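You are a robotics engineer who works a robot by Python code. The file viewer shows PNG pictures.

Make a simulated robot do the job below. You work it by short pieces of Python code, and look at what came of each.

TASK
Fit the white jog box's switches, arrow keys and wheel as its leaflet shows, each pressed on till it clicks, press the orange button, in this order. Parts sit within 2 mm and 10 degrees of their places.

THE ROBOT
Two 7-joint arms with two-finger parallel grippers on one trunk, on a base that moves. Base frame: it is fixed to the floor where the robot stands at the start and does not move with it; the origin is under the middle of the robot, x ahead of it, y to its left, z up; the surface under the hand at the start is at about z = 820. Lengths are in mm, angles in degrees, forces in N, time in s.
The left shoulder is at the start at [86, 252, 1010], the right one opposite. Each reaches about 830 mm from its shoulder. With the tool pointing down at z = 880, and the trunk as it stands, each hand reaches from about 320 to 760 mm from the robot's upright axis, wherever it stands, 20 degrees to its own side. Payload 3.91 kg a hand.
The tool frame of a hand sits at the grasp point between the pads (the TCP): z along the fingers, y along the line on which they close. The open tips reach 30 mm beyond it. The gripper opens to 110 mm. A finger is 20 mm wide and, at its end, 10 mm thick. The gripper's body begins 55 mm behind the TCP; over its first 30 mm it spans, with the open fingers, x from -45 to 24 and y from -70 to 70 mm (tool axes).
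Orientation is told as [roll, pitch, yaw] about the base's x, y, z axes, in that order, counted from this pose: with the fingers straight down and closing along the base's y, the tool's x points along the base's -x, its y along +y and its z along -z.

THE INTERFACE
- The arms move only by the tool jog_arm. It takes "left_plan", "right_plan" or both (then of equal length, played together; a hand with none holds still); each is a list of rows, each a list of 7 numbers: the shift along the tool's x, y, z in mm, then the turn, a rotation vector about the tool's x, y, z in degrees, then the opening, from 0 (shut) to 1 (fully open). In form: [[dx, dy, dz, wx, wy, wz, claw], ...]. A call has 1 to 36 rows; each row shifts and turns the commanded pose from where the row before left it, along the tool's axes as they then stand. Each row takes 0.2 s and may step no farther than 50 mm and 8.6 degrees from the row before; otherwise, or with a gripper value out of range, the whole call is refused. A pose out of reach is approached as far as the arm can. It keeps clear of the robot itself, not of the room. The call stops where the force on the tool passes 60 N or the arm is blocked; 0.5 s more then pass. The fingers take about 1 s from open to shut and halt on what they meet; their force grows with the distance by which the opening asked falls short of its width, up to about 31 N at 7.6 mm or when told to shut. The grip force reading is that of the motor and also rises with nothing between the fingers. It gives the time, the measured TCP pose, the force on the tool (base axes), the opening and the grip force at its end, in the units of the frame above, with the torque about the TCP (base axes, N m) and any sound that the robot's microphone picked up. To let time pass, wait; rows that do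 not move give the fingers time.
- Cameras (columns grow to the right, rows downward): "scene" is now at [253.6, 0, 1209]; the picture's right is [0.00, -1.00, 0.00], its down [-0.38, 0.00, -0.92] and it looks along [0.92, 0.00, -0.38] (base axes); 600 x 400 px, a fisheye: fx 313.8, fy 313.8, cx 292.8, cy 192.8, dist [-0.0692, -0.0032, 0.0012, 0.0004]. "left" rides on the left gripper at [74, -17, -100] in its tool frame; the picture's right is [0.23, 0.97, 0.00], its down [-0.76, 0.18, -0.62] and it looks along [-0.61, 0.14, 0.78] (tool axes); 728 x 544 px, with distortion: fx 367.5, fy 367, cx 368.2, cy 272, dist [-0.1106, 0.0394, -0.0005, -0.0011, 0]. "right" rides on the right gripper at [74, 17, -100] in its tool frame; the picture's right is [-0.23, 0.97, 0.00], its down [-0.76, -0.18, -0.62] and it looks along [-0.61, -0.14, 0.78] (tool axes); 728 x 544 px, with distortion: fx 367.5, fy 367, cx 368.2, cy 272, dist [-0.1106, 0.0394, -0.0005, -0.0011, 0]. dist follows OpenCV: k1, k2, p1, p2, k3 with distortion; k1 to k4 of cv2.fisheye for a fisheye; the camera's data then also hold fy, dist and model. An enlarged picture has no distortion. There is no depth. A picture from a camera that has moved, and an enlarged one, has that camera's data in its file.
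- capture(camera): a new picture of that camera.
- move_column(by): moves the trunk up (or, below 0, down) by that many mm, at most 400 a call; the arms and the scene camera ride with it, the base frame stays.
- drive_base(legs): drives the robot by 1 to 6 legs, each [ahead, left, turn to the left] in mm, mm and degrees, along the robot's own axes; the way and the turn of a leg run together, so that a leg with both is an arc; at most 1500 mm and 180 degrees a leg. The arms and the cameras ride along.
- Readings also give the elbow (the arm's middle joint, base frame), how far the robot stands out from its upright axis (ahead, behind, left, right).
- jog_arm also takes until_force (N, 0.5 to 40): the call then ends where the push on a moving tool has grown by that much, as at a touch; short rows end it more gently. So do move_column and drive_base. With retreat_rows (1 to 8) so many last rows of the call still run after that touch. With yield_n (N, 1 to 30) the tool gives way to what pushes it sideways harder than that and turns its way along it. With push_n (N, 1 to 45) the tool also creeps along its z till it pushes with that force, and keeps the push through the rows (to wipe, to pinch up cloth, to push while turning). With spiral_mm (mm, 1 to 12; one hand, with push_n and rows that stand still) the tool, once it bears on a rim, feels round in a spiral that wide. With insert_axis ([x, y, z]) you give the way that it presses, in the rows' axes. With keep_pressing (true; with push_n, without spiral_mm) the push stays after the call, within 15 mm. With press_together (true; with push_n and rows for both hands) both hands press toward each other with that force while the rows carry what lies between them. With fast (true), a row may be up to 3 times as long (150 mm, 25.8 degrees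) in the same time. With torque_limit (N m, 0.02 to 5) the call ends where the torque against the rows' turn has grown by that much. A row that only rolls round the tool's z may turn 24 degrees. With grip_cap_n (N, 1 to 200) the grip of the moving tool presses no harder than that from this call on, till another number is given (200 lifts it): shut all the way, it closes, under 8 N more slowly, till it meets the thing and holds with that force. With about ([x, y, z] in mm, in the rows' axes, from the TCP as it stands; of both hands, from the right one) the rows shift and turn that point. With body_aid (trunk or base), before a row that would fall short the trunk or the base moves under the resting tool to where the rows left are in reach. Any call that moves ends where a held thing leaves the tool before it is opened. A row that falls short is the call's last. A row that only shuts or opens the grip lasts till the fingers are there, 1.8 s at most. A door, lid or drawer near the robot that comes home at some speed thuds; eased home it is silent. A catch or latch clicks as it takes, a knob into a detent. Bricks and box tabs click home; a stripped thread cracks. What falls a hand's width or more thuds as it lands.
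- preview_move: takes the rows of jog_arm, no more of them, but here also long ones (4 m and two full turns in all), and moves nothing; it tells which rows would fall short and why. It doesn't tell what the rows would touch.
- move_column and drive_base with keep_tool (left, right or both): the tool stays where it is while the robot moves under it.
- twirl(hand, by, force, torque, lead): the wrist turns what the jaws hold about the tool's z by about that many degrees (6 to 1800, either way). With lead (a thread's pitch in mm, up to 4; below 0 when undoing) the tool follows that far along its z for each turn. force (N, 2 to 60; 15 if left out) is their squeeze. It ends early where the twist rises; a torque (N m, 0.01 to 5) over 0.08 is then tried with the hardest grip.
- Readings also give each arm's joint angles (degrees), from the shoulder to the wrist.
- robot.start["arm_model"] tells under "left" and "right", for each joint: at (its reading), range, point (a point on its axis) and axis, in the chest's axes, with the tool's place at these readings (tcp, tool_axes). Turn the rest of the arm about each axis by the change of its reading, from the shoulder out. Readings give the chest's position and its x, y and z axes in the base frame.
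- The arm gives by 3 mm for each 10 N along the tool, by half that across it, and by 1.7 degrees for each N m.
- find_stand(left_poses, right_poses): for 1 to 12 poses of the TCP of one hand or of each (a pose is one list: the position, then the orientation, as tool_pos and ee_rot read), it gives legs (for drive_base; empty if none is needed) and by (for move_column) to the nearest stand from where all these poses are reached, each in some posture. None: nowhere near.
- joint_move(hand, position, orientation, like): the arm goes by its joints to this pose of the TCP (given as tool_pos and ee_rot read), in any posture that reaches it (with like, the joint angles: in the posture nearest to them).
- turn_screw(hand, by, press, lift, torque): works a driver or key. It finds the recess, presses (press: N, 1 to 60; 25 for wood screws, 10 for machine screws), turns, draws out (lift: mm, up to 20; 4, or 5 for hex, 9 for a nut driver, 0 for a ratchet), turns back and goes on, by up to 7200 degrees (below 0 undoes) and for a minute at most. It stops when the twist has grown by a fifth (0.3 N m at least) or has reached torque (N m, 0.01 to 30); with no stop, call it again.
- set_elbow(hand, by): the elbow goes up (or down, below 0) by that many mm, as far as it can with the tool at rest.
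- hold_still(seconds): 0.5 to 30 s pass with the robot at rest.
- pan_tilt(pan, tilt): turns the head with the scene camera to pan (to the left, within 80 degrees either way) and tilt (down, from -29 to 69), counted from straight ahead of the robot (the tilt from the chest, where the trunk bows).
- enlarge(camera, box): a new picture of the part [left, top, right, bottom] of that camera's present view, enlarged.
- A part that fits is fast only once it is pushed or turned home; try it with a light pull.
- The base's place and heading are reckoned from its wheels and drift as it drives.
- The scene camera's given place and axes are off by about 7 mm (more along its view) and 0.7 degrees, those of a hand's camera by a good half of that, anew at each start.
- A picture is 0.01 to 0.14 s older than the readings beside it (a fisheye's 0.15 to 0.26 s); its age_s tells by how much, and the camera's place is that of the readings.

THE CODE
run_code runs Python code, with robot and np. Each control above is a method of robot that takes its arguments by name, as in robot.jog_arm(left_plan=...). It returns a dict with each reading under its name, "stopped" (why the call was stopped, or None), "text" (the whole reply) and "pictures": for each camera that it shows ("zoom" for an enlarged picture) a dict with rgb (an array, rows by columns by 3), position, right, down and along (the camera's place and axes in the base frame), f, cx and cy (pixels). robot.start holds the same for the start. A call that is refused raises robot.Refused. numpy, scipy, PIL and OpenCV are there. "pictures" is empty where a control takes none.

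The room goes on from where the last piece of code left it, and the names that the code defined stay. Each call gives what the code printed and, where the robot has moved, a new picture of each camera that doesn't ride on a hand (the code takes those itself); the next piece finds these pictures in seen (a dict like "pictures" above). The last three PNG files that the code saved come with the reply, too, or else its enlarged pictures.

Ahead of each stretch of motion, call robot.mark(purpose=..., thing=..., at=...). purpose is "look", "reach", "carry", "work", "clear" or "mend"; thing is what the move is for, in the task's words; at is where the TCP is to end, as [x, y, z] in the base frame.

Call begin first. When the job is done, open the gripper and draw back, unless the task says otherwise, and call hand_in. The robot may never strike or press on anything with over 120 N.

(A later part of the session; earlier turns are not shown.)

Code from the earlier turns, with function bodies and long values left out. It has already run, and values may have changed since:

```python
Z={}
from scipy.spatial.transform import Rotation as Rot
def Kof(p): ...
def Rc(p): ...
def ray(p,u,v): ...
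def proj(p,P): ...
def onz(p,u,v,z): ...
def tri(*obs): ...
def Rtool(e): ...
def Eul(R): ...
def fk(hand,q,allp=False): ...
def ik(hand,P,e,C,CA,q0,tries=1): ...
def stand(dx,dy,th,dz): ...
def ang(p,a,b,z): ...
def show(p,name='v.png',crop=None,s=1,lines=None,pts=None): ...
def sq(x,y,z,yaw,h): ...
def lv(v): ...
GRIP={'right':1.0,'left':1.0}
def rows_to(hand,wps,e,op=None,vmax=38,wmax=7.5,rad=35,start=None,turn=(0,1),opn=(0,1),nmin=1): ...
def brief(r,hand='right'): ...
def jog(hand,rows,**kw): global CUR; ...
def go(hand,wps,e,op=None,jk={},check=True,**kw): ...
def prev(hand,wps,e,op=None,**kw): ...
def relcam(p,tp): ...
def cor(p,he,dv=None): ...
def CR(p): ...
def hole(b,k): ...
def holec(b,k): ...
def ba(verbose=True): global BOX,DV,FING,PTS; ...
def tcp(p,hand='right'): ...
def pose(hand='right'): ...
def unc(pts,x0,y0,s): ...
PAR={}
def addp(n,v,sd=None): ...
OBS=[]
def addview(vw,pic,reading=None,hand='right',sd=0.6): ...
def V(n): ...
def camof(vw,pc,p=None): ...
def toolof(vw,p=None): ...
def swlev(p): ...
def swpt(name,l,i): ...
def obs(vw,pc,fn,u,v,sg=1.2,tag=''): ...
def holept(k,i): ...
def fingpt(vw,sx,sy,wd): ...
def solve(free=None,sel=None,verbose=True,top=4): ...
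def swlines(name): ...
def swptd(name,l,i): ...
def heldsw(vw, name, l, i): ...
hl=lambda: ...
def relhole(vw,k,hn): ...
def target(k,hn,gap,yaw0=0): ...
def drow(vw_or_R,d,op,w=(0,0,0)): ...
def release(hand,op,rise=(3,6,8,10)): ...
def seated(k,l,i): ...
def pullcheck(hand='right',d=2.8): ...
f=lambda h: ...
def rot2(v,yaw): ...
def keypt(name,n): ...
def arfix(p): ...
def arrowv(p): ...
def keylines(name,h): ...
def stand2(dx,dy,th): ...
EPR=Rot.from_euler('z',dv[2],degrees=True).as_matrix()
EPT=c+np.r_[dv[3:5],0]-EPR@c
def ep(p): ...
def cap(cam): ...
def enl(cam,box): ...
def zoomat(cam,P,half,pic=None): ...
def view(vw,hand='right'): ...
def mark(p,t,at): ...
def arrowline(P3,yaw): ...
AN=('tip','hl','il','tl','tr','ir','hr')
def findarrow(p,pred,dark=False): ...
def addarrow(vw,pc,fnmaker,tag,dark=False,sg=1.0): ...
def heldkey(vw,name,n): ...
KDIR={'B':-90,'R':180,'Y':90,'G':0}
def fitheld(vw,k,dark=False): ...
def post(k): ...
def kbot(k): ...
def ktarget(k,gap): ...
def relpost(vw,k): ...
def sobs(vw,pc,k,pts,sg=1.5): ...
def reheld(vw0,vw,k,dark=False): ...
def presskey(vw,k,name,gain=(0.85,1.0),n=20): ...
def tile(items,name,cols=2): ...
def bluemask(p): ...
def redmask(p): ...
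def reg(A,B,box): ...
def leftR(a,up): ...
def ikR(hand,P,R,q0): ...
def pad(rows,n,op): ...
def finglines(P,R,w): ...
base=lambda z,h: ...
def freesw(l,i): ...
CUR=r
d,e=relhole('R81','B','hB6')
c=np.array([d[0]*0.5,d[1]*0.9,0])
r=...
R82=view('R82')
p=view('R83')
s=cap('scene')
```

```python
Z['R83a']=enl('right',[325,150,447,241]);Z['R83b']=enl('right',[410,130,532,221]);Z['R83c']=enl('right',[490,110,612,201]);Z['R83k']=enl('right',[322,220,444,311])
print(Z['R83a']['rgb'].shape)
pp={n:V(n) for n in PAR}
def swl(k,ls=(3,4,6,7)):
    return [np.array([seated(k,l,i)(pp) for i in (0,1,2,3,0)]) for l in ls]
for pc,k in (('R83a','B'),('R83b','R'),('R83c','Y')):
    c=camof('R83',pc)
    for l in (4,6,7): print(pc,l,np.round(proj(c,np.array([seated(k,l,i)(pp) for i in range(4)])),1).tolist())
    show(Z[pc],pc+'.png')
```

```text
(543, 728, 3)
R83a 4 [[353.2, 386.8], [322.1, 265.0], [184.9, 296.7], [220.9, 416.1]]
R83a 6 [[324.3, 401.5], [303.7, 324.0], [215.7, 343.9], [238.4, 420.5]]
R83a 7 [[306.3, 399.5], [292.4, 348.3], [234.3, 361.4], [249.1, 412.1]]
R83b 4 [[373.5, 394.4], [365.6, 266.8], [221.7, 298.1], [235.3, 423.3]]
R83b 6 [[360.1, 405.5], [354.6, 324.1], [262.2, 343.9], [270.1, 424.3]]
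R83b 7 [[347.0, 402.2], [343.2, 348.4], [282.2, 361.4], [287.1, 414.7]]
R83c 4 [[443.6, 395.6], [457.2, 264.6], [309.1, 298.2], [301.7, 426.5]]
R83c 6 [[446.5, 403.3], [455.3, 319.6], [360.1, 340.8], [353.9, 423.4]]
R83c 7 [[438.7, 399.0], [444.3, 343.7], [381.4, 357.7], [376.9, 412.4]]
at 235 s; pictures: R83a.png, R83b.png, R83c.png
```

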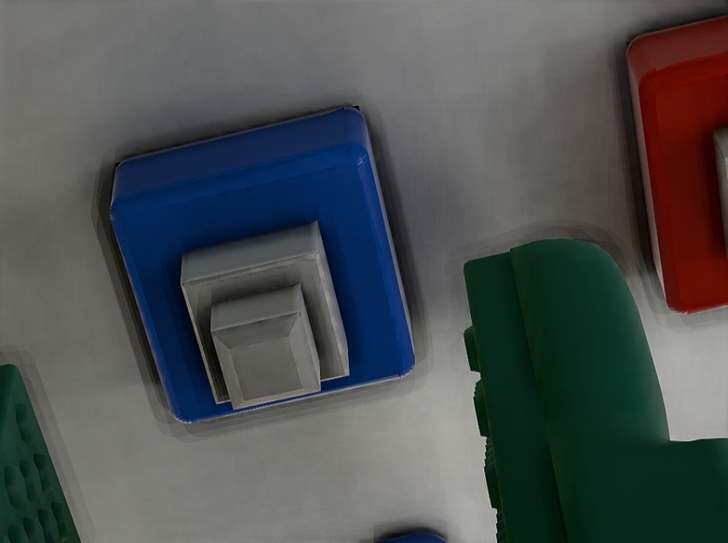

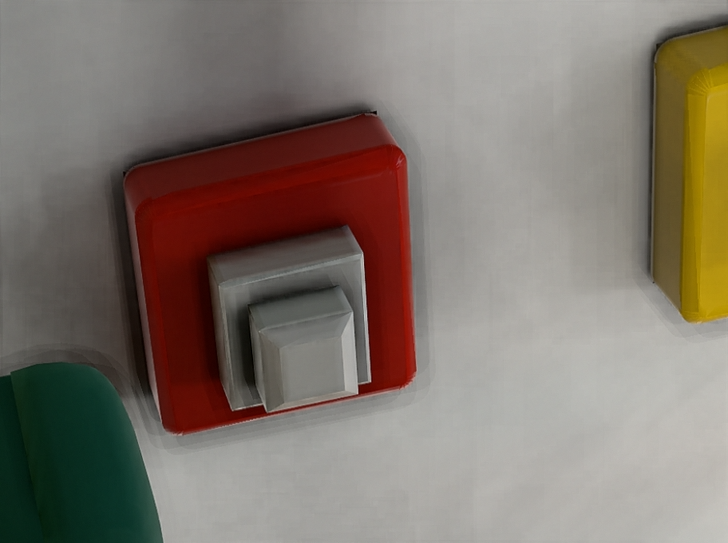

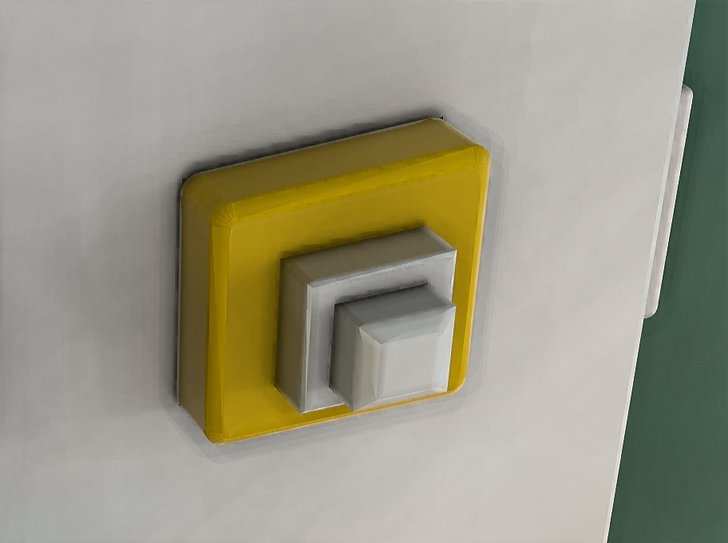

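```python
sobs('R83','R83a','B',[(3,2,181,256),(3,1,318,222),(4,2,183,286),(4,0,349,376),(4,3,218,404),('h',1,359,106),('h',2,115,163)])
sobs('R83','R83b','R',[(3,2,207,258),(3,1,348,226),(4,2,218,286),(4,1,363,254),(4,0,371,382),(4,3,232,411),('h',2,123,172),('h',1,377,112)])
sobs('R83','R83c','Y',[(3,2,281,260),(3,1,424,226),(3,3,275,385),(4,2,308,286),(4,1,457,251),(4,3,301,413),('h',2,182,179),('h',1,443,117),('h',3,178,404)])
solve(['dvR83'],lambda o:o[0]=='R83',top=8)
def keypt2(name,n,z0):
    def f(p):
        x,y,yaw=p[name];return np.r_[np.array([x,y])+rot2(arrowv(p)[n],yaw),z0+p['kh'][0]]
    return f
addp('Bk2',[551.9,-234.6,-91.7])
q=addarrow('R83','R83k',lambda n:keypt2('Bk2',n,V('box')[2]),'Bk2')
solve(['Bk2'],lambda o:o[0]=='R83')
show(Z['R83k'],'a.png')
print(toolof('R83')[0],Eul(toolof('R83')[1]),pose()[0],CUR['right_tool_pos'])
```

```text
dvR83 [ 0.02 -0.06 -0.07  0.18 -0.18  0.13] sd [0.07 0.08 0.05 0.23 0.22 0.16]
rms 0.95 [('R83a', 'sB32', np.float64(2.6)), ('R83a', 'sB42', np.float64(1.4)), ('R83c', 'Y3', np.float64(1.3)), ('R83a', 'sB43', np.float64(1.3)), ('R83b', 'sR32', np.float64(1.3)), ('R83b', 'sR31', np.float64(1.1)), ('R83a', 'sB31', np.float64(0.9)), ('R83c', 'sY43', np.float64(0.9))]
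Bk2 shift [-2.94  5.97] err 0.11
Bk2 [ 552.51 -235.02  -91.27] sd [0.04 0.04 0.34]
rms 0.88 [('R83a', 'sB32', np.float64(2.6)), ('R83a', 'sB42', np.float64(1.4)), ('R83c', 'Y3', np.float64(1.3)), ('R83a', 'sB43', np.float64(1.3))]
[ 508.98 -230.65  920.06] [ 0.05  0.19 -1.7 ] [ 508.71 -230.42  919.86] [509.1, -231.0, 920.0]
at 235 s; pictures: a.png
```

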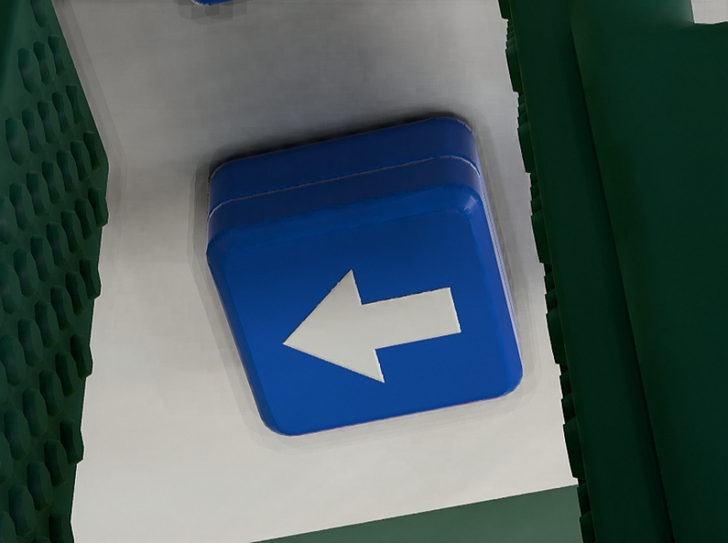

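```python
k=V('Bk2');tgt=np.array([k[0],k[1],893.0]);e=[0,0,k[2]+90]
mark('reach','blue arrow key',tgt)
GRIP['right']=0.34
rows=rows_to('right',[[k[0],k[1],914],tgt],e,0.34,vmax=14,rad=16,start=toolof('R83'))
print(len(rows))
r=jog('right',rows,until_force=6)
print(r['text'][:900])
view('R84');Z['R84']=enl('right',[310,165,432,256]);show(Z['R84full'],'a.png',s=1.5);show(Z['R84'],'b.png')
```

```text
7
t 238.3 pos [553.2, -237.1, 892.8] rot [0.1, -0.4, -1.3] F [0.5, 0.2, -0.5] T [0.0, 0.0, -0.03] w 38.1 gf 0.0 
  q [83.7, 116.7, -17.2, 133.1, 123.6, -96.2, 54.0] stopped: None
  >> right joints allow a turn about the tool's z of: [140.0, -230.0]
time: 238.3
left_tool_pos: [521.8, 319.2, 953.6]
left_ee_rot: [-0.2, 0.0, 22.2]
left_contact_force: [0.4, -0.6, 0.4]
left_torque: [0.0, -0.02, -0.01]
left_grip_width: 60.8
left_finger_force: 0.1
left_joint angles: [150.5, 27.7, -74.1, 98.8, 112.7, -110.8, 78.4]
left_elbow: [341.0, 537.6, 1020.8]
right_tool_pos: [553.2, -237.1, 892.8]
right_ee_rot: [0.1, -0.4, -1.3]
right_contact_force: [0.5, 0.2, -0.5]
right_torque: [0.0, 0.0, -0.03]
right_grip_width: 38.1
right_finger_force: 0.0
right_joint angles: [83.7, 116.7, -17.2, 133.1, 123.6, -96.2, 54.0]
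right_elbow: [350.6, -464.4, 1031.3]
right joints allow a turn about the tool's z of: [140.0, -230.0]
trunk travel left (down, up): [-171.0, 343.0]
robot x, y, heading: [115.4, 36.9, 22.0]
stands out: [528.0, 324.0, 451.0, 633.0]
chest position: [201.5, 73.7, 924.1]
chest axes: [[0.7045, 0.2805, -0.6519], [-0.3698, 0.9291, 0.0], [0.6057, 0.2411,
at 238 s; pictures: scene, a.png, b.png
```

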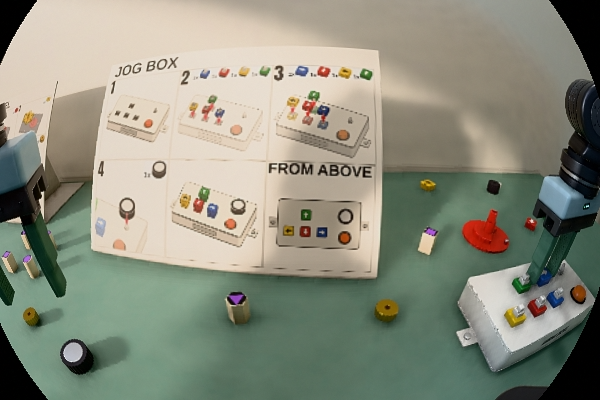

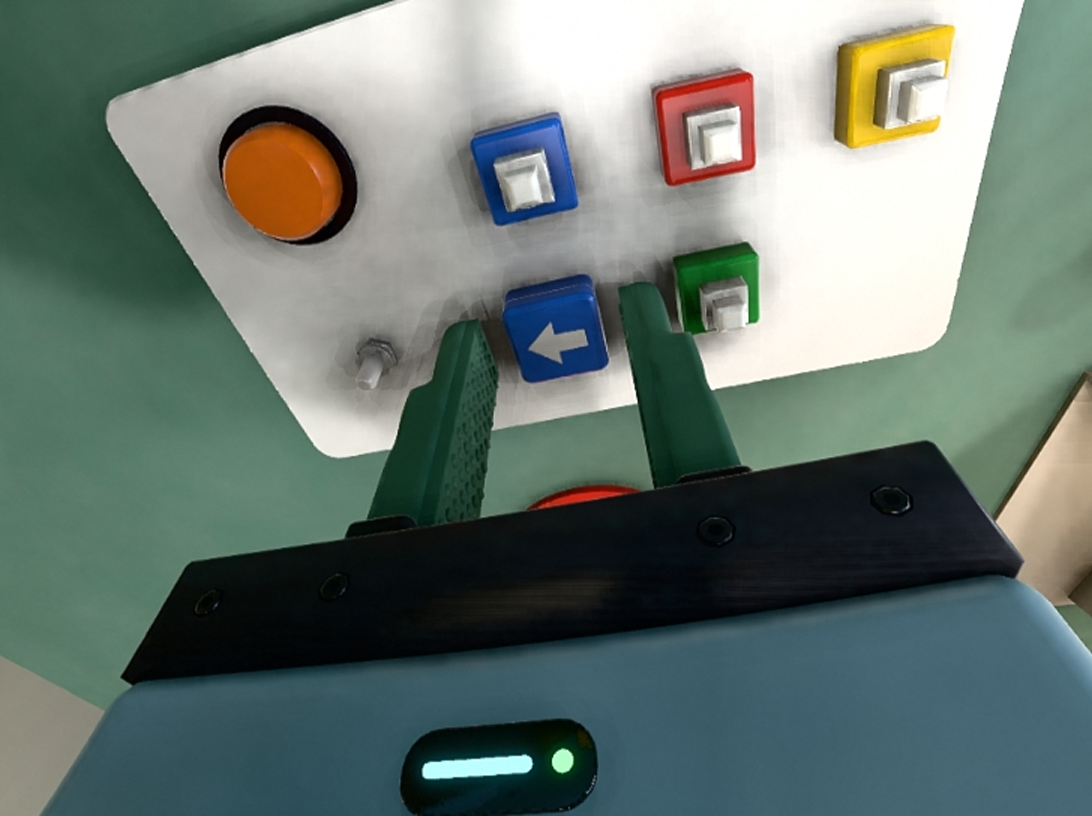

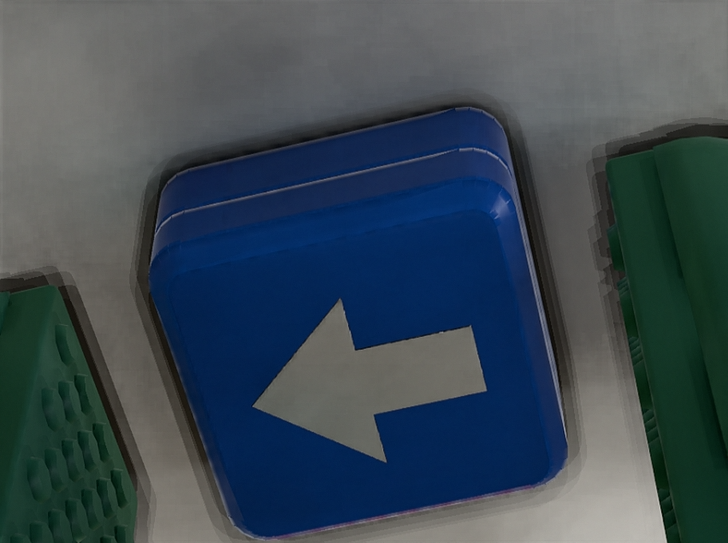

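```python
q=addarrow('R84','R84',lambda n:keypt2('Bk2',n,V('box')[2]),'Bk2')
solve(['dvR84'],lambda o:o[0]=='R84')
P,R=toolof('R84');print(P,Eul(R),R.T@(np.r_[V('Bk2')[:2],V('box')[2]+12.24]-P))
```

```text
Bk2 shift [-13.23 -25.86] err 0.13
dvR84 [ 0.01 -0.05  0.02  0.96 -0.22  0.56] sd [0.08 0.08 0.08 0.31 0.2  0.42]
rms 0.24 [('R84', 'Bk2tip', np.float64(0.4)), ('R84', 'Bk2hl', np.float64(0.3)), ('R84', 'Bk2ir', np.float64(0.2)), ('R84', 'Bk2il', np.float64(0.2))]
[ 554.46 -235.94  893.09] [ 0.02 -0.25 -1.05] [ 2.07  0.88 21.26]
at 238 s; pictures: none, as the robot has not moved
```

```python
r=jog('right',[drow('R84',[-1.0,0.5,0],0.34),[0,0,0,0,0,0,0.0]])
print([l for l in r['text'].split('\n') if 'sound' in l or 'snap' in l or 'pop' in l])
view('R85');Z['R85']=enl('right',[310,165,432,256])
OBS[:]=[o for o in OBS if not o[6].startswith('hkB')]
def fitheld2(vw,k,z0,dark=False):
    addp('hk'+k,[0,0,toolof(vw)[0][2]-z0-V('kh')[0],KDIR[k]],[3,0.3,0.7,1.5])
    addarrow(vw,vw,lambda n:heldkey(vw,'hk'+k,n),'hk'+k,dark)
    solve(['hk'+k],lambda o:o[0]==vw)
fitheld2('R85','B',V('box')[2])
show(Z['R85'],'b.png');print(toolof('R85')[0],ktarget('B',0))
```

```text
t 239.0 pos [553.3, -237.5, 893.0] rot [0.1, -0.3, -1.3] F [-0.2, -0.3, 0.1] T [-0.01, 0.0, -0.02] w 24.0 gf 31.0 
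  q [83.9, 116.8, -17.3, 133.3, 123.7, -96.1, 54.1] stopped: None
  >> right joints allow a turn about the tool's z of: [140.0, -230.0]
[]
hkB shift [-5.09 -8.07] err 0.12
hkB [  1.12  -0.09  20.98 -90.12] sd [0.27 0.07 0.44 0.24]
rms 0.29 [('R85', 'hkBtip', np.float64(0.6)), ('R85', 'hkBtl', np.float64(0.3)), ('R85', 'hkBtr', np.float64(0.3)), ('R85', 'hkBhl', np.float64(0.2))]
[ 551.52 -236.24  893.45] (array([ 510.05, -230.73,  913.66]), [0, 0, np.float64(-1.2768093057179613)])
at 239 s; pictures: scene, b.png
```

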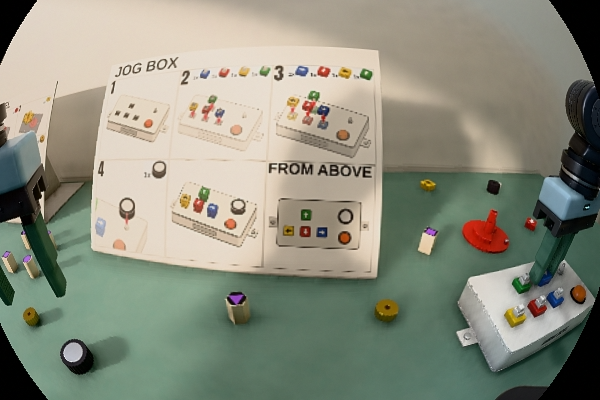

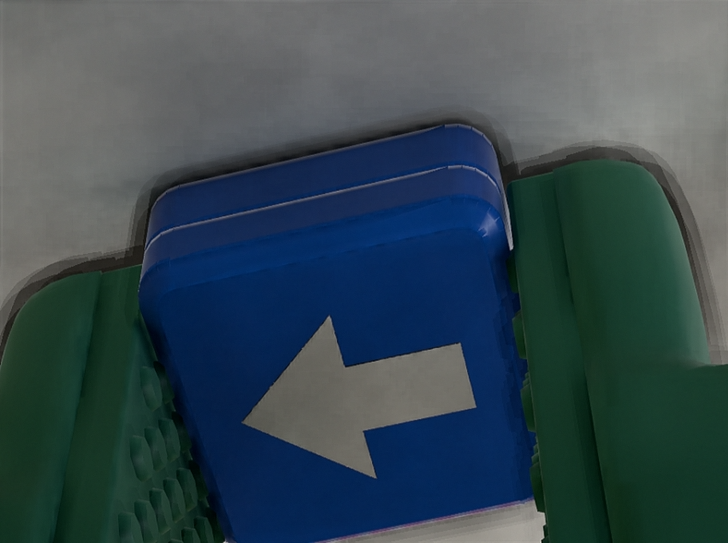

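```python
def zsw(vw,k,suf=None,half=61):
    pc=vw+(suf or k);Z[pc]=zoomat('right',post(k)-[0,0,8],half,pic=camof(vw,vw+'full'))
    c=camof(vw,pc)
    for l in (3,4): print(pc,l,np.round(proj(c,np.array([seated(k,l,i)({n:V(n) for n in PAR}) for i in range(4)]))).tolist())
    show(Z[pc],pc+'.png')
for k in 'BRG': zsw('R85',k)
```

```text
R85B 3 [[478.0, 326.0], [435.0, 141.0], [255.0, 188.0], [307.0, 368.0]]
R85B 4 [[478.0, 358.0], [434.0, 168.0], [248.0, 216.0], [302.0, 401.0]]
R85R 3 [[432.0, 335.0], [430.0, 143.0], [243.0, 189.0], [255.0, 377.0]]
R85R 4 [[458.0, 361.0], [457.0, 163.0], [263.0, 210.0], [274.0, 403.0]]
R85G 3 [[422.0, 300.0], [420.0, 160.0], [256.0, 194.0], [265.0, 331.0]]
R85G 4 [[446.0, 342.0], [445.0, 200.0], [274.0, 234.0], [283.0, 373.0]]
at 239 s; pictures: R85B.png, R85R.png, R85G.png
```

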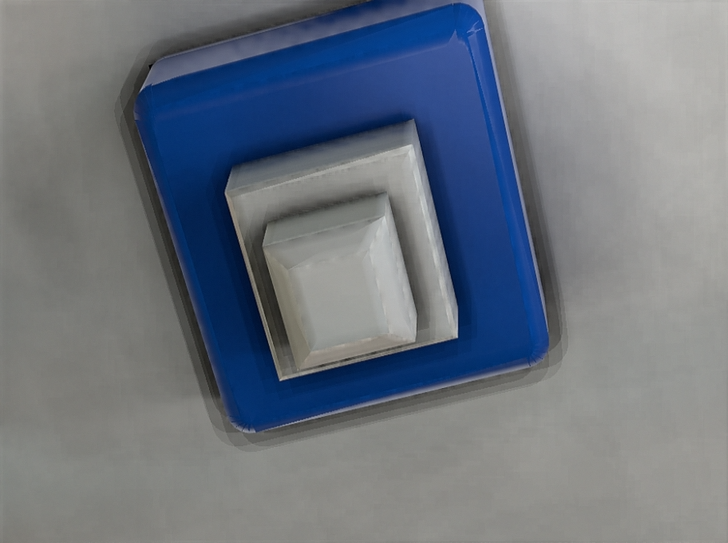

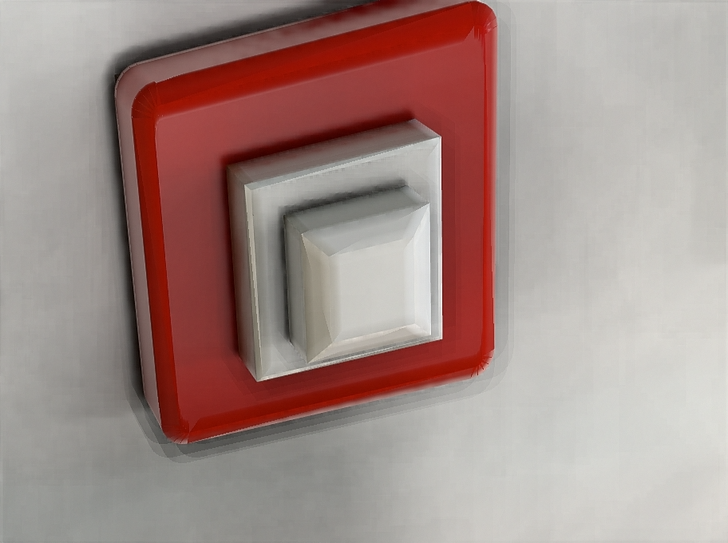

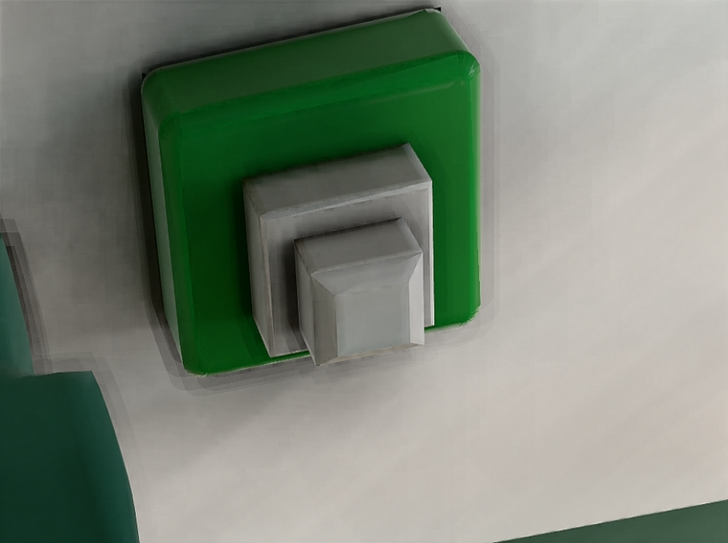

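```python
sobs('R85','R85B','B',[(3,2,232,166),(3,1,415,119),(4,2,225,193),(4,1,413,145),(4,0,458,337),(4,3,280,381)])
sobs('R85','R85R','R',[(3,2,227,166),(3,1,414,119),(4,2,245,185),(4,1,441,137),(4,0,442,339),(4,3,257,381)])
sobs('R85','R85G','G',[(3,2,244,181),(3,1,408,144),(4,2,260,216),(4,1,432,181),(4,0,434,324),(4,3,270,357),('h',2,142,73),('h',1,441,8)])
PAR['dvR85'][2][3:]=1.5
solve(['dvR85'],lambda o:o[0]=='R85' and not o[6].startswith('hk'))
P,R=toolof('R85');print(P,Eul(R))
addp('hkB',[1,0,P[2]-V('box')[2]-V('kh')[0],-90],[3,0.3,0.25,1.5])
solve(['hkB'],lambda o:o[0]=='R85');print(ktarget('B',0))
```

```text
dvR85 [ 0.    0.01 -0.07  1.75 -0.25 -0.55] sd [0.07 0.07 0.04 0.15 0.18 0.13]
rms 0.89 [('R85G', 'sG32', np.float64(2.6)), ('R85G', 'sG40', np.float64(1.2)), ('R85B', 'sB31', np.float64(1.1)), ('R85B', 'sB32', np.float64(1.0))]
[ 553.03 -235.46  893.34] [-0.02 -0.22 -1.22]
hkB [  0.9   -0.15  21.35 -90.12] sd [0.15 0.04 0.24 0.25]
rms 0.81 [('R85G', 'sG32', np.float64(2.6)), ('R85G', 'sG40', np.float64(1.2)), ('R85B', 'sB31', np.float64(1.1)), ('R85B', 'sB32', np.float64(1.0))]
(array([ 509.82, -230.67,  914.03]), [0, 0, np.float64(-1.2766730503785624)])
at 239 s; pictures: none, as the robot has not moved
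```

```python
T,e=ktarget('B',5)
mark('carry','blue arrow key',ktarget('B',-9.7)[0])
P,R=toolof('R85')
r=go('right',[[P[0]-1,P[1],922],[T[0]+6,T[1],923],T],e,0.0,start=(P,R),vmax=16,rad=14)
view('R86');Z['R86']=enl('right',[310,165,432,256]);show(Z['R86'],'b.png')
for k in 'RY': zsw('R86',k)
```

```text
t 240.9 pos [509.7, -230.7, 918.1] rot [-0.1, 0.2, -1.2] F [-0.5, -0.8, -0.1] T [0.01, -0.03, 0.03] w 24.0 gf 31.1 
  q [89.7, 120.2, -14.5, 136.8, 131.8, -99.6, 56.5] stopped: None
  >> right joints allow a turn about the tool's z of: [130.0, -240.0]
R86R 3 [[421.0, 303.0], [413.0, 176.0], [271.0, 206.0], [284.0, 331.0]]
R86R 4 [[437.0, 336.0], [430.0, 206.0], [283.0, 237.0], [296.0, 364.0]]
R86Y 3 [[398.0, 308.0], [411.0, 179.0], [266.0, 211.0], [259.0, 338.0]]
R86Y 4 [[428.0, 337.0], [443.0, 205.0], [294.0, 238.0], [286.0, 367.0]]
at 241 s; pictures: scene, b.png, R86R.png, R86Y.png
```

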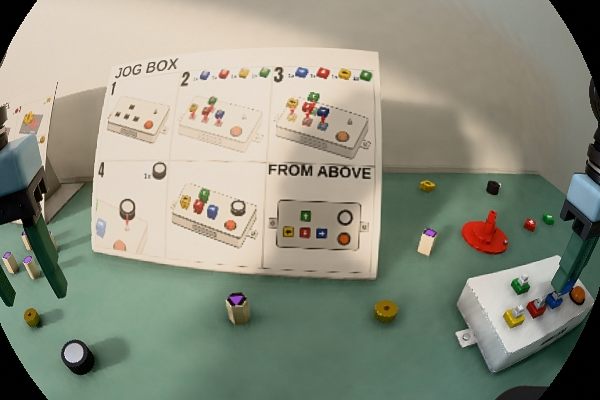

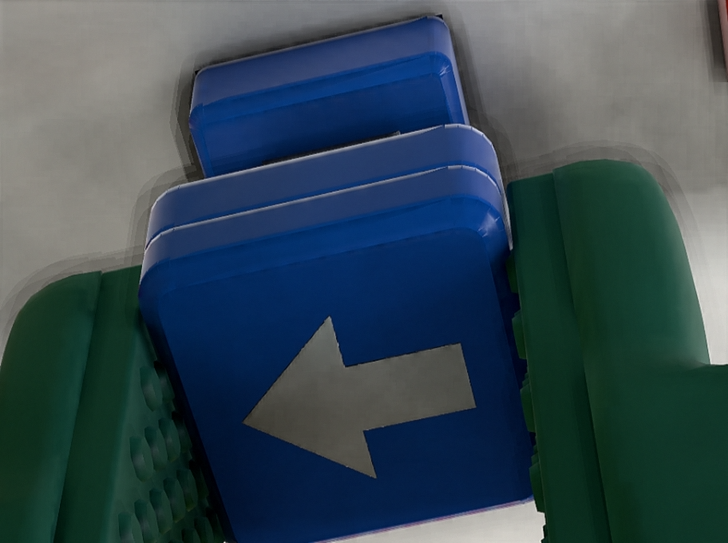

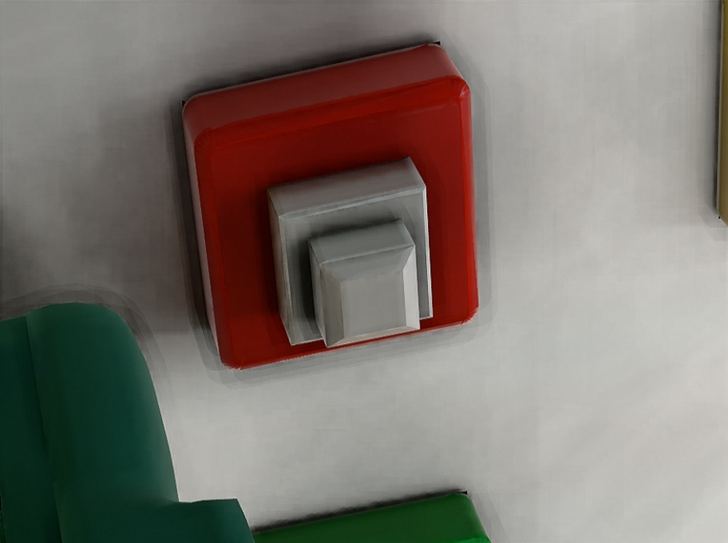

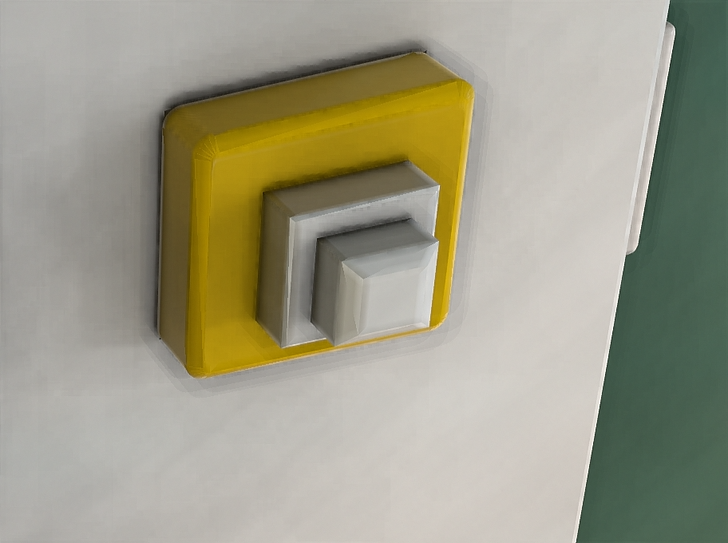

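```python
sobs('R86','R86','B',[('h',2,195,70),('h',1,442,14)])
sobs('R86','R86R','R',[(3,2,267,188),(3,1,409,157),(4,2,278,217),(4,1,426,185),(4,0,432,317),(4,3,291,344),('h',2,182,100),('h',1,440,41)])
sobs('R86','R86R','G',[('h',1,467,490)])
sobs('R86','R86Y','Y',[(3,2,264,193),(3,1,407,160),(3,3,256,320),(4,2,290,218),(4,1,439,185),(4,3,281,348),('h',2,164,111),('h',1,427,50),('h',3,158,339)])
PAR['dvR86'][2][3:]=1.5
solve(['dvR86'],lambda o:o[0]=='R86')
print(toolof('R86')[0],relpost('R86','B'))
```

```text
dvR86 [-0.01 -0.02 -0.    1.03 -0.35  0.41] sd [0.07 0.07 0.05 0.22 0.23 0.19]
rms 0.68 [('R86Y', 'sY32', np.float64(1.2)), ('R86R', 'sR32', np.float64(1.1)), ('R86Y', 'Y1', np.float64(1.1)), ('R86R', 'sR43', np.float64(0.9))]
[ 509.71 -230.09  919.08] (array([ 0.26, -0.61, -5.05]), array([0.04, 0.24, 0.07]))
at 241 s; pictures: none, as the robot has not moved
```

```python
def snd(r):
    print([l for l in r['text'].split('\n') if any(w in l.lower() for w in('sound','snap','pop','click','heard','microphone','thud'))], r['stopped'])
mark('work','blue arrow key',ktarget('B',-9.7)[0])
rows=[drow('R86',[0.15,-0.55,-2.5],0.0)]+[drow('R86',[0,0,-2.0],0.0)]*3+[drow('R86',[0,0,-1.3],0.0)]*6
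r=jog('right',rows,until_force=4);snd(r)
view('R87');Z['R87']=enl('right',[310,165,432,256]);show(Z['R87'],'b.png')
for k in 'RY': zsw('R87',k)
```

```text
t 243.5 pos [510.5, -231.3, 904.9] rot [0.0, 0.1, -1.3] F [0.3, 1.0, 0.9] T [0.02, -0.09, 0.03] w 24.0 gf 30.8 
  q [91.2, 120.1, -18.0, 138.5, 129.9, -97.8, 56.4] stopped: stopped in row 10 (right hand): the force on the tool changed by as much as was asked; the commanded pose now lies on the row's line, as far along as the tool got
  >> right joints allow a turn about the tool's z of: [130.0, -240.0]
  >> heard: snap
  >> stopped in row 10 (right hand): the force on the tool changed by as much as was asked; the commanded pose now lies on the row's line, as far along as the tool got
['heard: snap'] stopped in row 10 (right hand): the force on the tool changed by as much as was asked; the commanded pose now lies on the row's line, as far along as the tool got
R87R 3 [[423.0, 303.0], [418.0, 169.0], [264.0, 201.0], [276.0, 332.0]]
R87R 4 [[442.0, 340.0], [437.0, 204.0], [278.0, 236.0], [290.0, 370.0]]
R87Y 3 [[397.0, 309.0], [416.0, 173.0], [260.0, 207.0], [249.0, 339.0]]
R87Y 4 [[433.0, 341.0], [453.0, 203.0], [293.0, 237.0], [279.0, 373.0]]
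at 244 s; pictures: scene, b.png, R87R.png, R87Y.png
```

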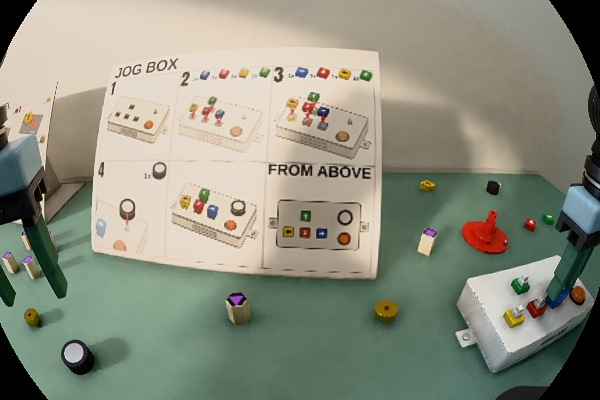

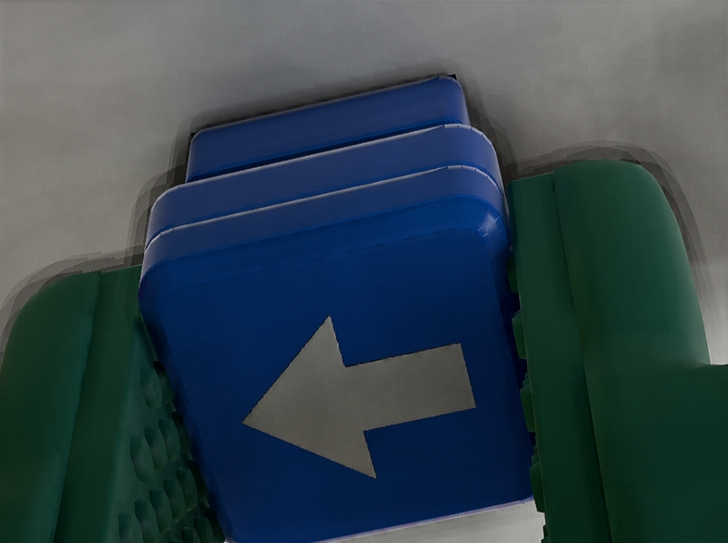

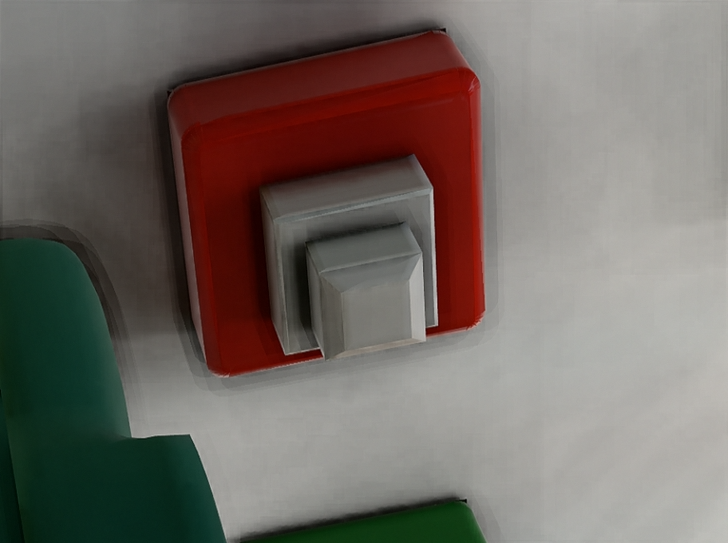

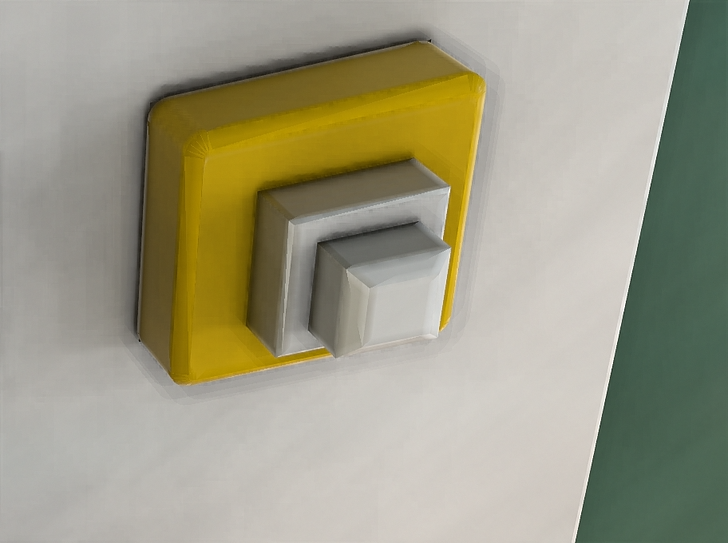

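```python
mark('clear','blue arrow key',[510,-231,925])
r=jog('right',[[0,0,0,0,0,0,0.29]]);snd(r)
tz=V('tz')[0]
for nm,xy,yw in (('R',V('Rk')[:2],V('Rk')[2]-180),('G',V('Gk')[:2],V('Gk')[2]),('Y',[903,-229.5],-67.4),('Y2',[903,-229.5],22.6)):
    print(nm);prev('right',[[510,-231,935],[xy[0],xy[1],935],[xy[0],xy[1],tz+33.3]],[0,0,yw],0.42)
```

```text
t 244.1 pos [508.6, -231.7, 904.8] rot [0.0, 0.1, -1.3] F [-0.4, 0.5, 0.2] T [0.02, -0.01, -0.01] w 32.3 gf 0.0 
  q [91.4, 120.3, -18.1, 138.7, 130.0, -97.8, 56.4] stopped: None
  >> left_mean force: [0.0, -0.22, 0.01]
  >> right_mean force: [0.0, 0.13, 0.75]
  >> right joints allow a turn about the tool's z of: [130.0, -240.0]
[] None
R
12 rows every row is in reach
G
14 rows every row is in reach
Y
16 rows every row is in reach
Y2
16 rows every row is in reach
at 244 s; pictures: scene
```

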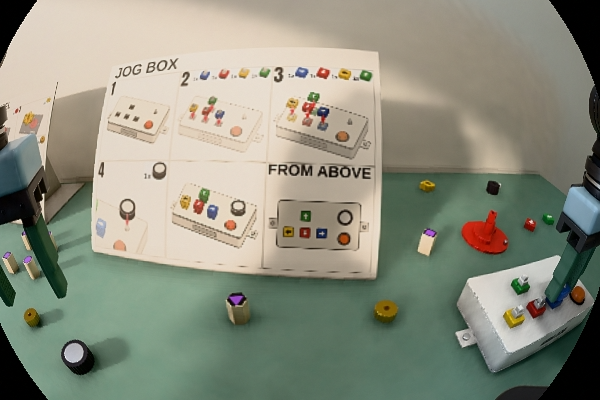

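```python
def stepop(rows,i,op0,op1): 
    return [r[:6]+[op0 if j<i else op1] for j,r in enumerate(rows)]
k=V('Rk');e=[0,0,k[2]-180];H=np.array([k[0],k[1],880.])
P,R=pose()
rows=rows_to('right',[[P[0],P[1],942],[k[0]-25,k[1]+20,935],H],e,0.29,start=(P,R),vmax=36,rad=22,turn=(0.12,0.9))
rows=stepop(rows,4,0.29,0.42)
Q=P.copy();RR=R.copy()
for w in rows:
    Q=Q+RR@np.array(w[:3]);RR=RR@Rot.from_rotvec(np.radians(w[3:6])).as_matrix();print(Q,Eul(RR)[2].round(1),w[6])
mark('reach','red arrow key',[k[0],k[1],tz+33.3])
r=jog('right',rows);snd(r)
view('R88');Z['R88']=zoomat('right',[k[0],k[1],tz+12],61,pic=camof('R88','R88full'));show(Z['R88full'],'a.png',s=1.5);show(Z['R88'],'b.png')
Z['S88']=zoomat('scene',[520,-200,875],50);show(Z['S88'],'c.png')
```

```text
[ 508.08 -230.4   914.18] -1.2 0.29
[ 509.76 -231.71  934.29] -1.2 0.29
[ 533.89 -250.56  941.02] -6.2 0.29
[ 560.04 -270.99  940.02] -13.5 0.29
[ 586.19 -291.43  939.02] -20.8 0.42
[ 612.35 -311.86  938.03] -28.1 0.42
[ 638.5  -332.29  937.03] -35.4 0.42
[ 664.66 -352.73  936.04] -42.6 0.42
[ 690.   -372.57  930.11] -49.9 0.42
[ 705.81 -385.14  904.28] -56.3 0.42
[ 713.84 -391.56  886.62] -56.3 0.42
[ 716.85 -393.97  880.  ] -56.3 0.42
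t 246.9 pos [718.3, -396.8, 879.2] rot [0.1, 0.0, -56.5] F [-0.1, 0.4, -0.1] T [-0.01, -0.01, 0.0] w 46.2 gf 0.1 
  q [54.6, 116.8, -16.9, 88.2, 116.0, -89.6, 68.9] stopped: None
  >> right joints allow a turn about the tool's z of: [130.0, -240.0]
[] None
at 247 s; pictures: scene, a.png, b.png, c.png
```

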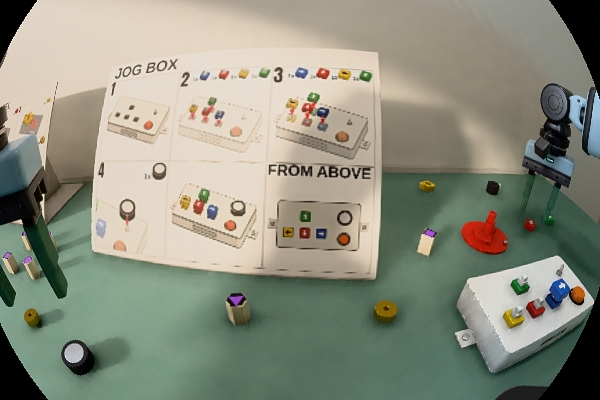

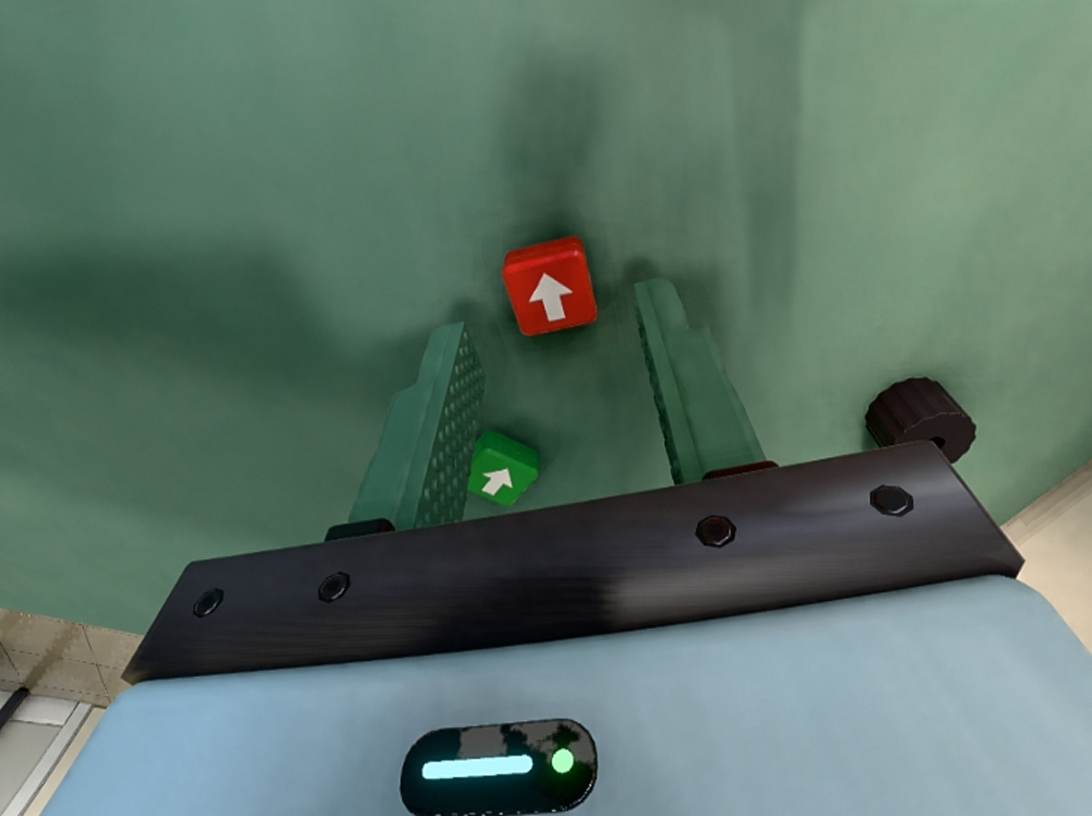

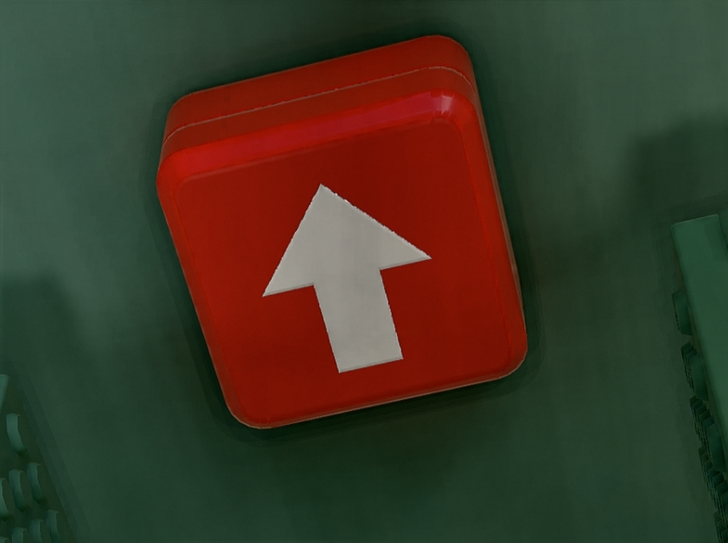

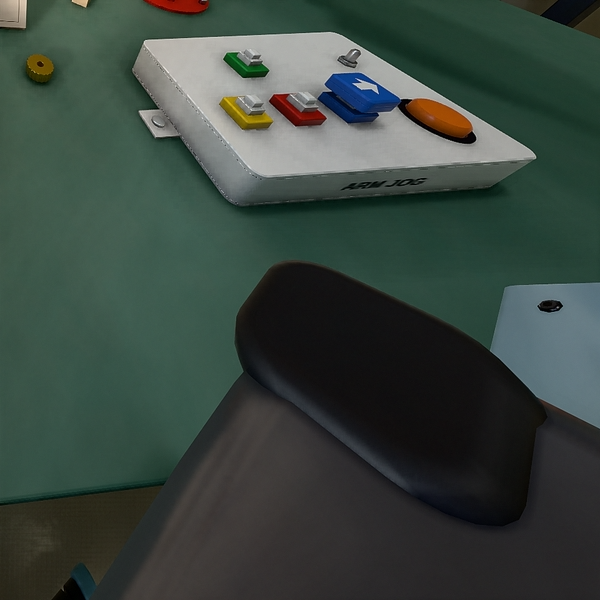

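```python
addp('Rk2',V('Rk'))
addarrow('R88','R88',lambda n:keypt('Rk2',n),'Rk2')
solve(['Rk2'],lambda o:o[0]=='R88')
k=V('Rk2');P,R=toolof('R88');print(P,Eul(R))
T=np.array([k[0],k[1],tz+33.3]);e=[0,0,k[2]-180]
d=T-P;print(d)
assert np.abs(d[:2]).max()<5
r=go('right',[T],e,0.42,start=(P,R),vmax=8,jk=dict(until_force=6));snd(r)
view('R89');Z['R89']=enl('right',[310,165,432,256]);show(Z['R89'],'b.png')
addarrow('R89','R89',lambda n:keypt('Rk2',n),'Rk2')
solve(['dvR89'],lambda o:o[0]=='R89')
P,R=toolof('R89');print(P,Eul(R),R.T@(np.r_[k[:2],tz+12.24]-P))
```

```text
Rk2 shift [-16.93  -1.44] err 0.14
Rk2 [ 715.56 -394.3   123.73] sd [0.03 0.03 0.27]
rms 0.68 [('R88', 'Rk2tip', np.float64(1.4)), ('R88', 'Rk2hr', np.float64(0.9)), ('R88', 'Rk2hl', np.float64(0.6)), ('R88', 'Rk2tr', np.float64(0.4))]
[ 717.79 -396.59  879.18] [  0.07   0.02 -56.26]
[ -2.23   2.29 -25.84]
t 248.6 pos [716.5, -394.4, 851.0] rot [0.0, 0.0, -56.5] F [-0.4, 1.0, -0.5] T [-0.01, -0.02, 0.02] w 46.2 gf 0.0 
  q [56.6, 115.4, -20.8, 91.3, 114.3, -86.6, 70.4] stopped: None
  >> right joints allow a turn about the tool's z of: [130.0, -240.0]
[] None
Rk2 shift [  2.17 -12.39] err 0.13
dvR89 [-0.03 -0.    0.01 -0.04 -0.99 -0.07] sd [0.08 0.08 0.08 0.21 0.29 0.42]
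rms 0.46 [('R89', 'Rk2tip', np.float64(0.9)), ('R89', 'Rk2tr', np.float64(0.5)), ('R89', 'Rk2ir', np.float64(0.4)), ('R89', 'Rk2hr', np.float64(0.4))]
[ 715.45 -394.32  851.92] [  0.05  -0.01 -56.3 ] [-0.04  0.09 19.64]
at 249 s; pictures: scene, b.png
```

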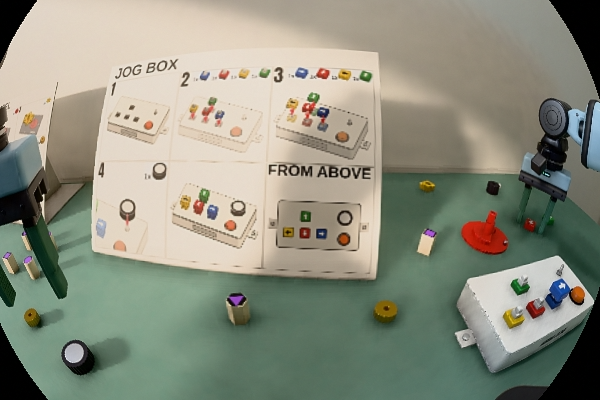

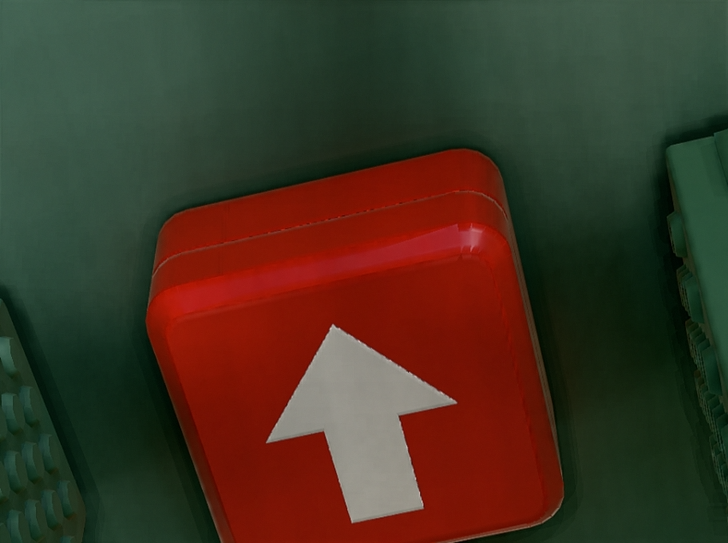

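```python
r=jog('right',[[0,0,0,0,0,0,0.0]]);snd(r)
view('R90');Z['R90']=enl('right',[310,165,432,256]);show(Z['R90'],'b.png')
fitheld2('R90','R',tz)
print(toolof('R90')[0],ktarget('R',0))
```

```text
t 249.4 pos [716.5, -394.3, 851.0] rot [0.0, -0.1, -56.5] F [-0.9, -0.8, 0.8] T [0.01, -0.03, 0.0] w 24.3 gf 30.7 
  q [56.6, 115.4, -20.8, 91.3, 114.3, -86.6, 70.4] stopped: None
  >> left_mean force: [-0.13, -0.18, 0.04]
  >> right_mean force: [-0.13, -0.11, -0.08]
  >> right joints allow a turn about the tool's z of: [130.0, -240.0]
[] None
hkR shift [-0.1  -0.98] err 0.18
hkR [ -0.06  -0.02  19.42 179.98] sd [0.27 0.07 0.43 0.24]
rms 0.46 [('R90', 'hkRtip', np.float64(0.7)), ('R90', 'hkRir', np.float64(0.6)), ('R90', 'hkRhl', np.float64(0.5)), ('R90', 'hkRil', np.float64(0.5))]
[ 715.31 -393.5   851.48] (array([ 510.05, -188.89,  912.1 ]), [0, 0, np.float64(-2.157960739824233)])
at 249 s; pictures: scene, b.png
```

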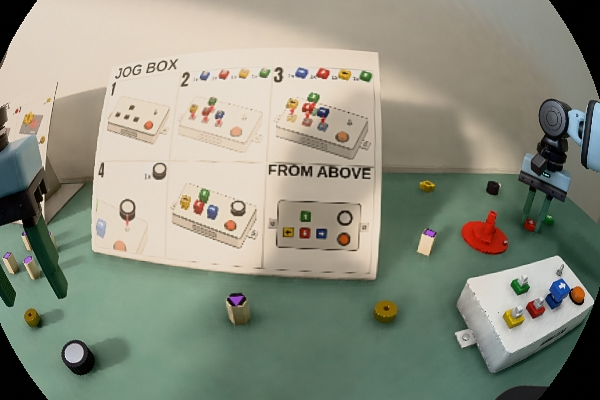

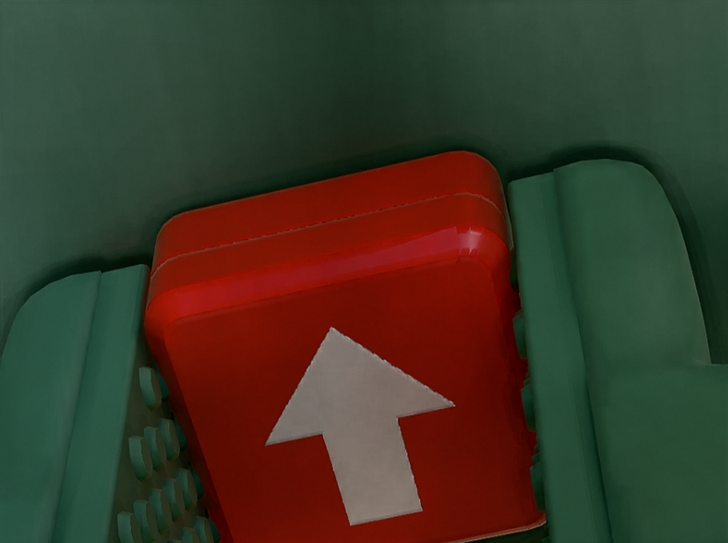

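```python
T,e=ktarget('R',7)
mark('carry','red arrow key',ktarget('R',-9.7)[0])
P,R=toolof('R90')
r=go('right',[[P[0]-8,P[1]+8,942],[T[0],T[1],947],T],e,0.0,start=(P,R),vmax=36,rad=30,turn=(0.1,0.85));snd(r)
view('R91');Z['R91']=enl('right',[310,165,432,256]);show(Z['R91'],'b.png')
for k in 'Y': zsw('R91',k)
Z['R91B']=zoomat('right',post('B')-[0,0,3],61,pic=camof('R91','R91full'));show(Z['R91B'],'c.png')
```

```text
t 252.4 pos [510.9, -187.0, 921.1] rot [-0.3, 0.0, -2.4] F [-0.9, -0.2, 0.5] T [-0.01, -0.02, 0.03] w 24.3 gf 31.4 
  q [74.2, 122.8, 0.1, 138.1, 135.4, -92.3, 62.9] stopped: None
  >> right joints allow a turn about the tool's z of: [130.0, -250.0]
[] None
R91Y 3 [[425.0, 303.0], [413.0, 177.0], [272.0, 211.0], [289.0, 334.0]]
R91Y 4 [[440.0, 335.0], [428.0, 207.0], [284.0, 241.0], [301.0, 367.0]]
at 252 s; pictures: scene, b.png, R91Y.png, c.png
```

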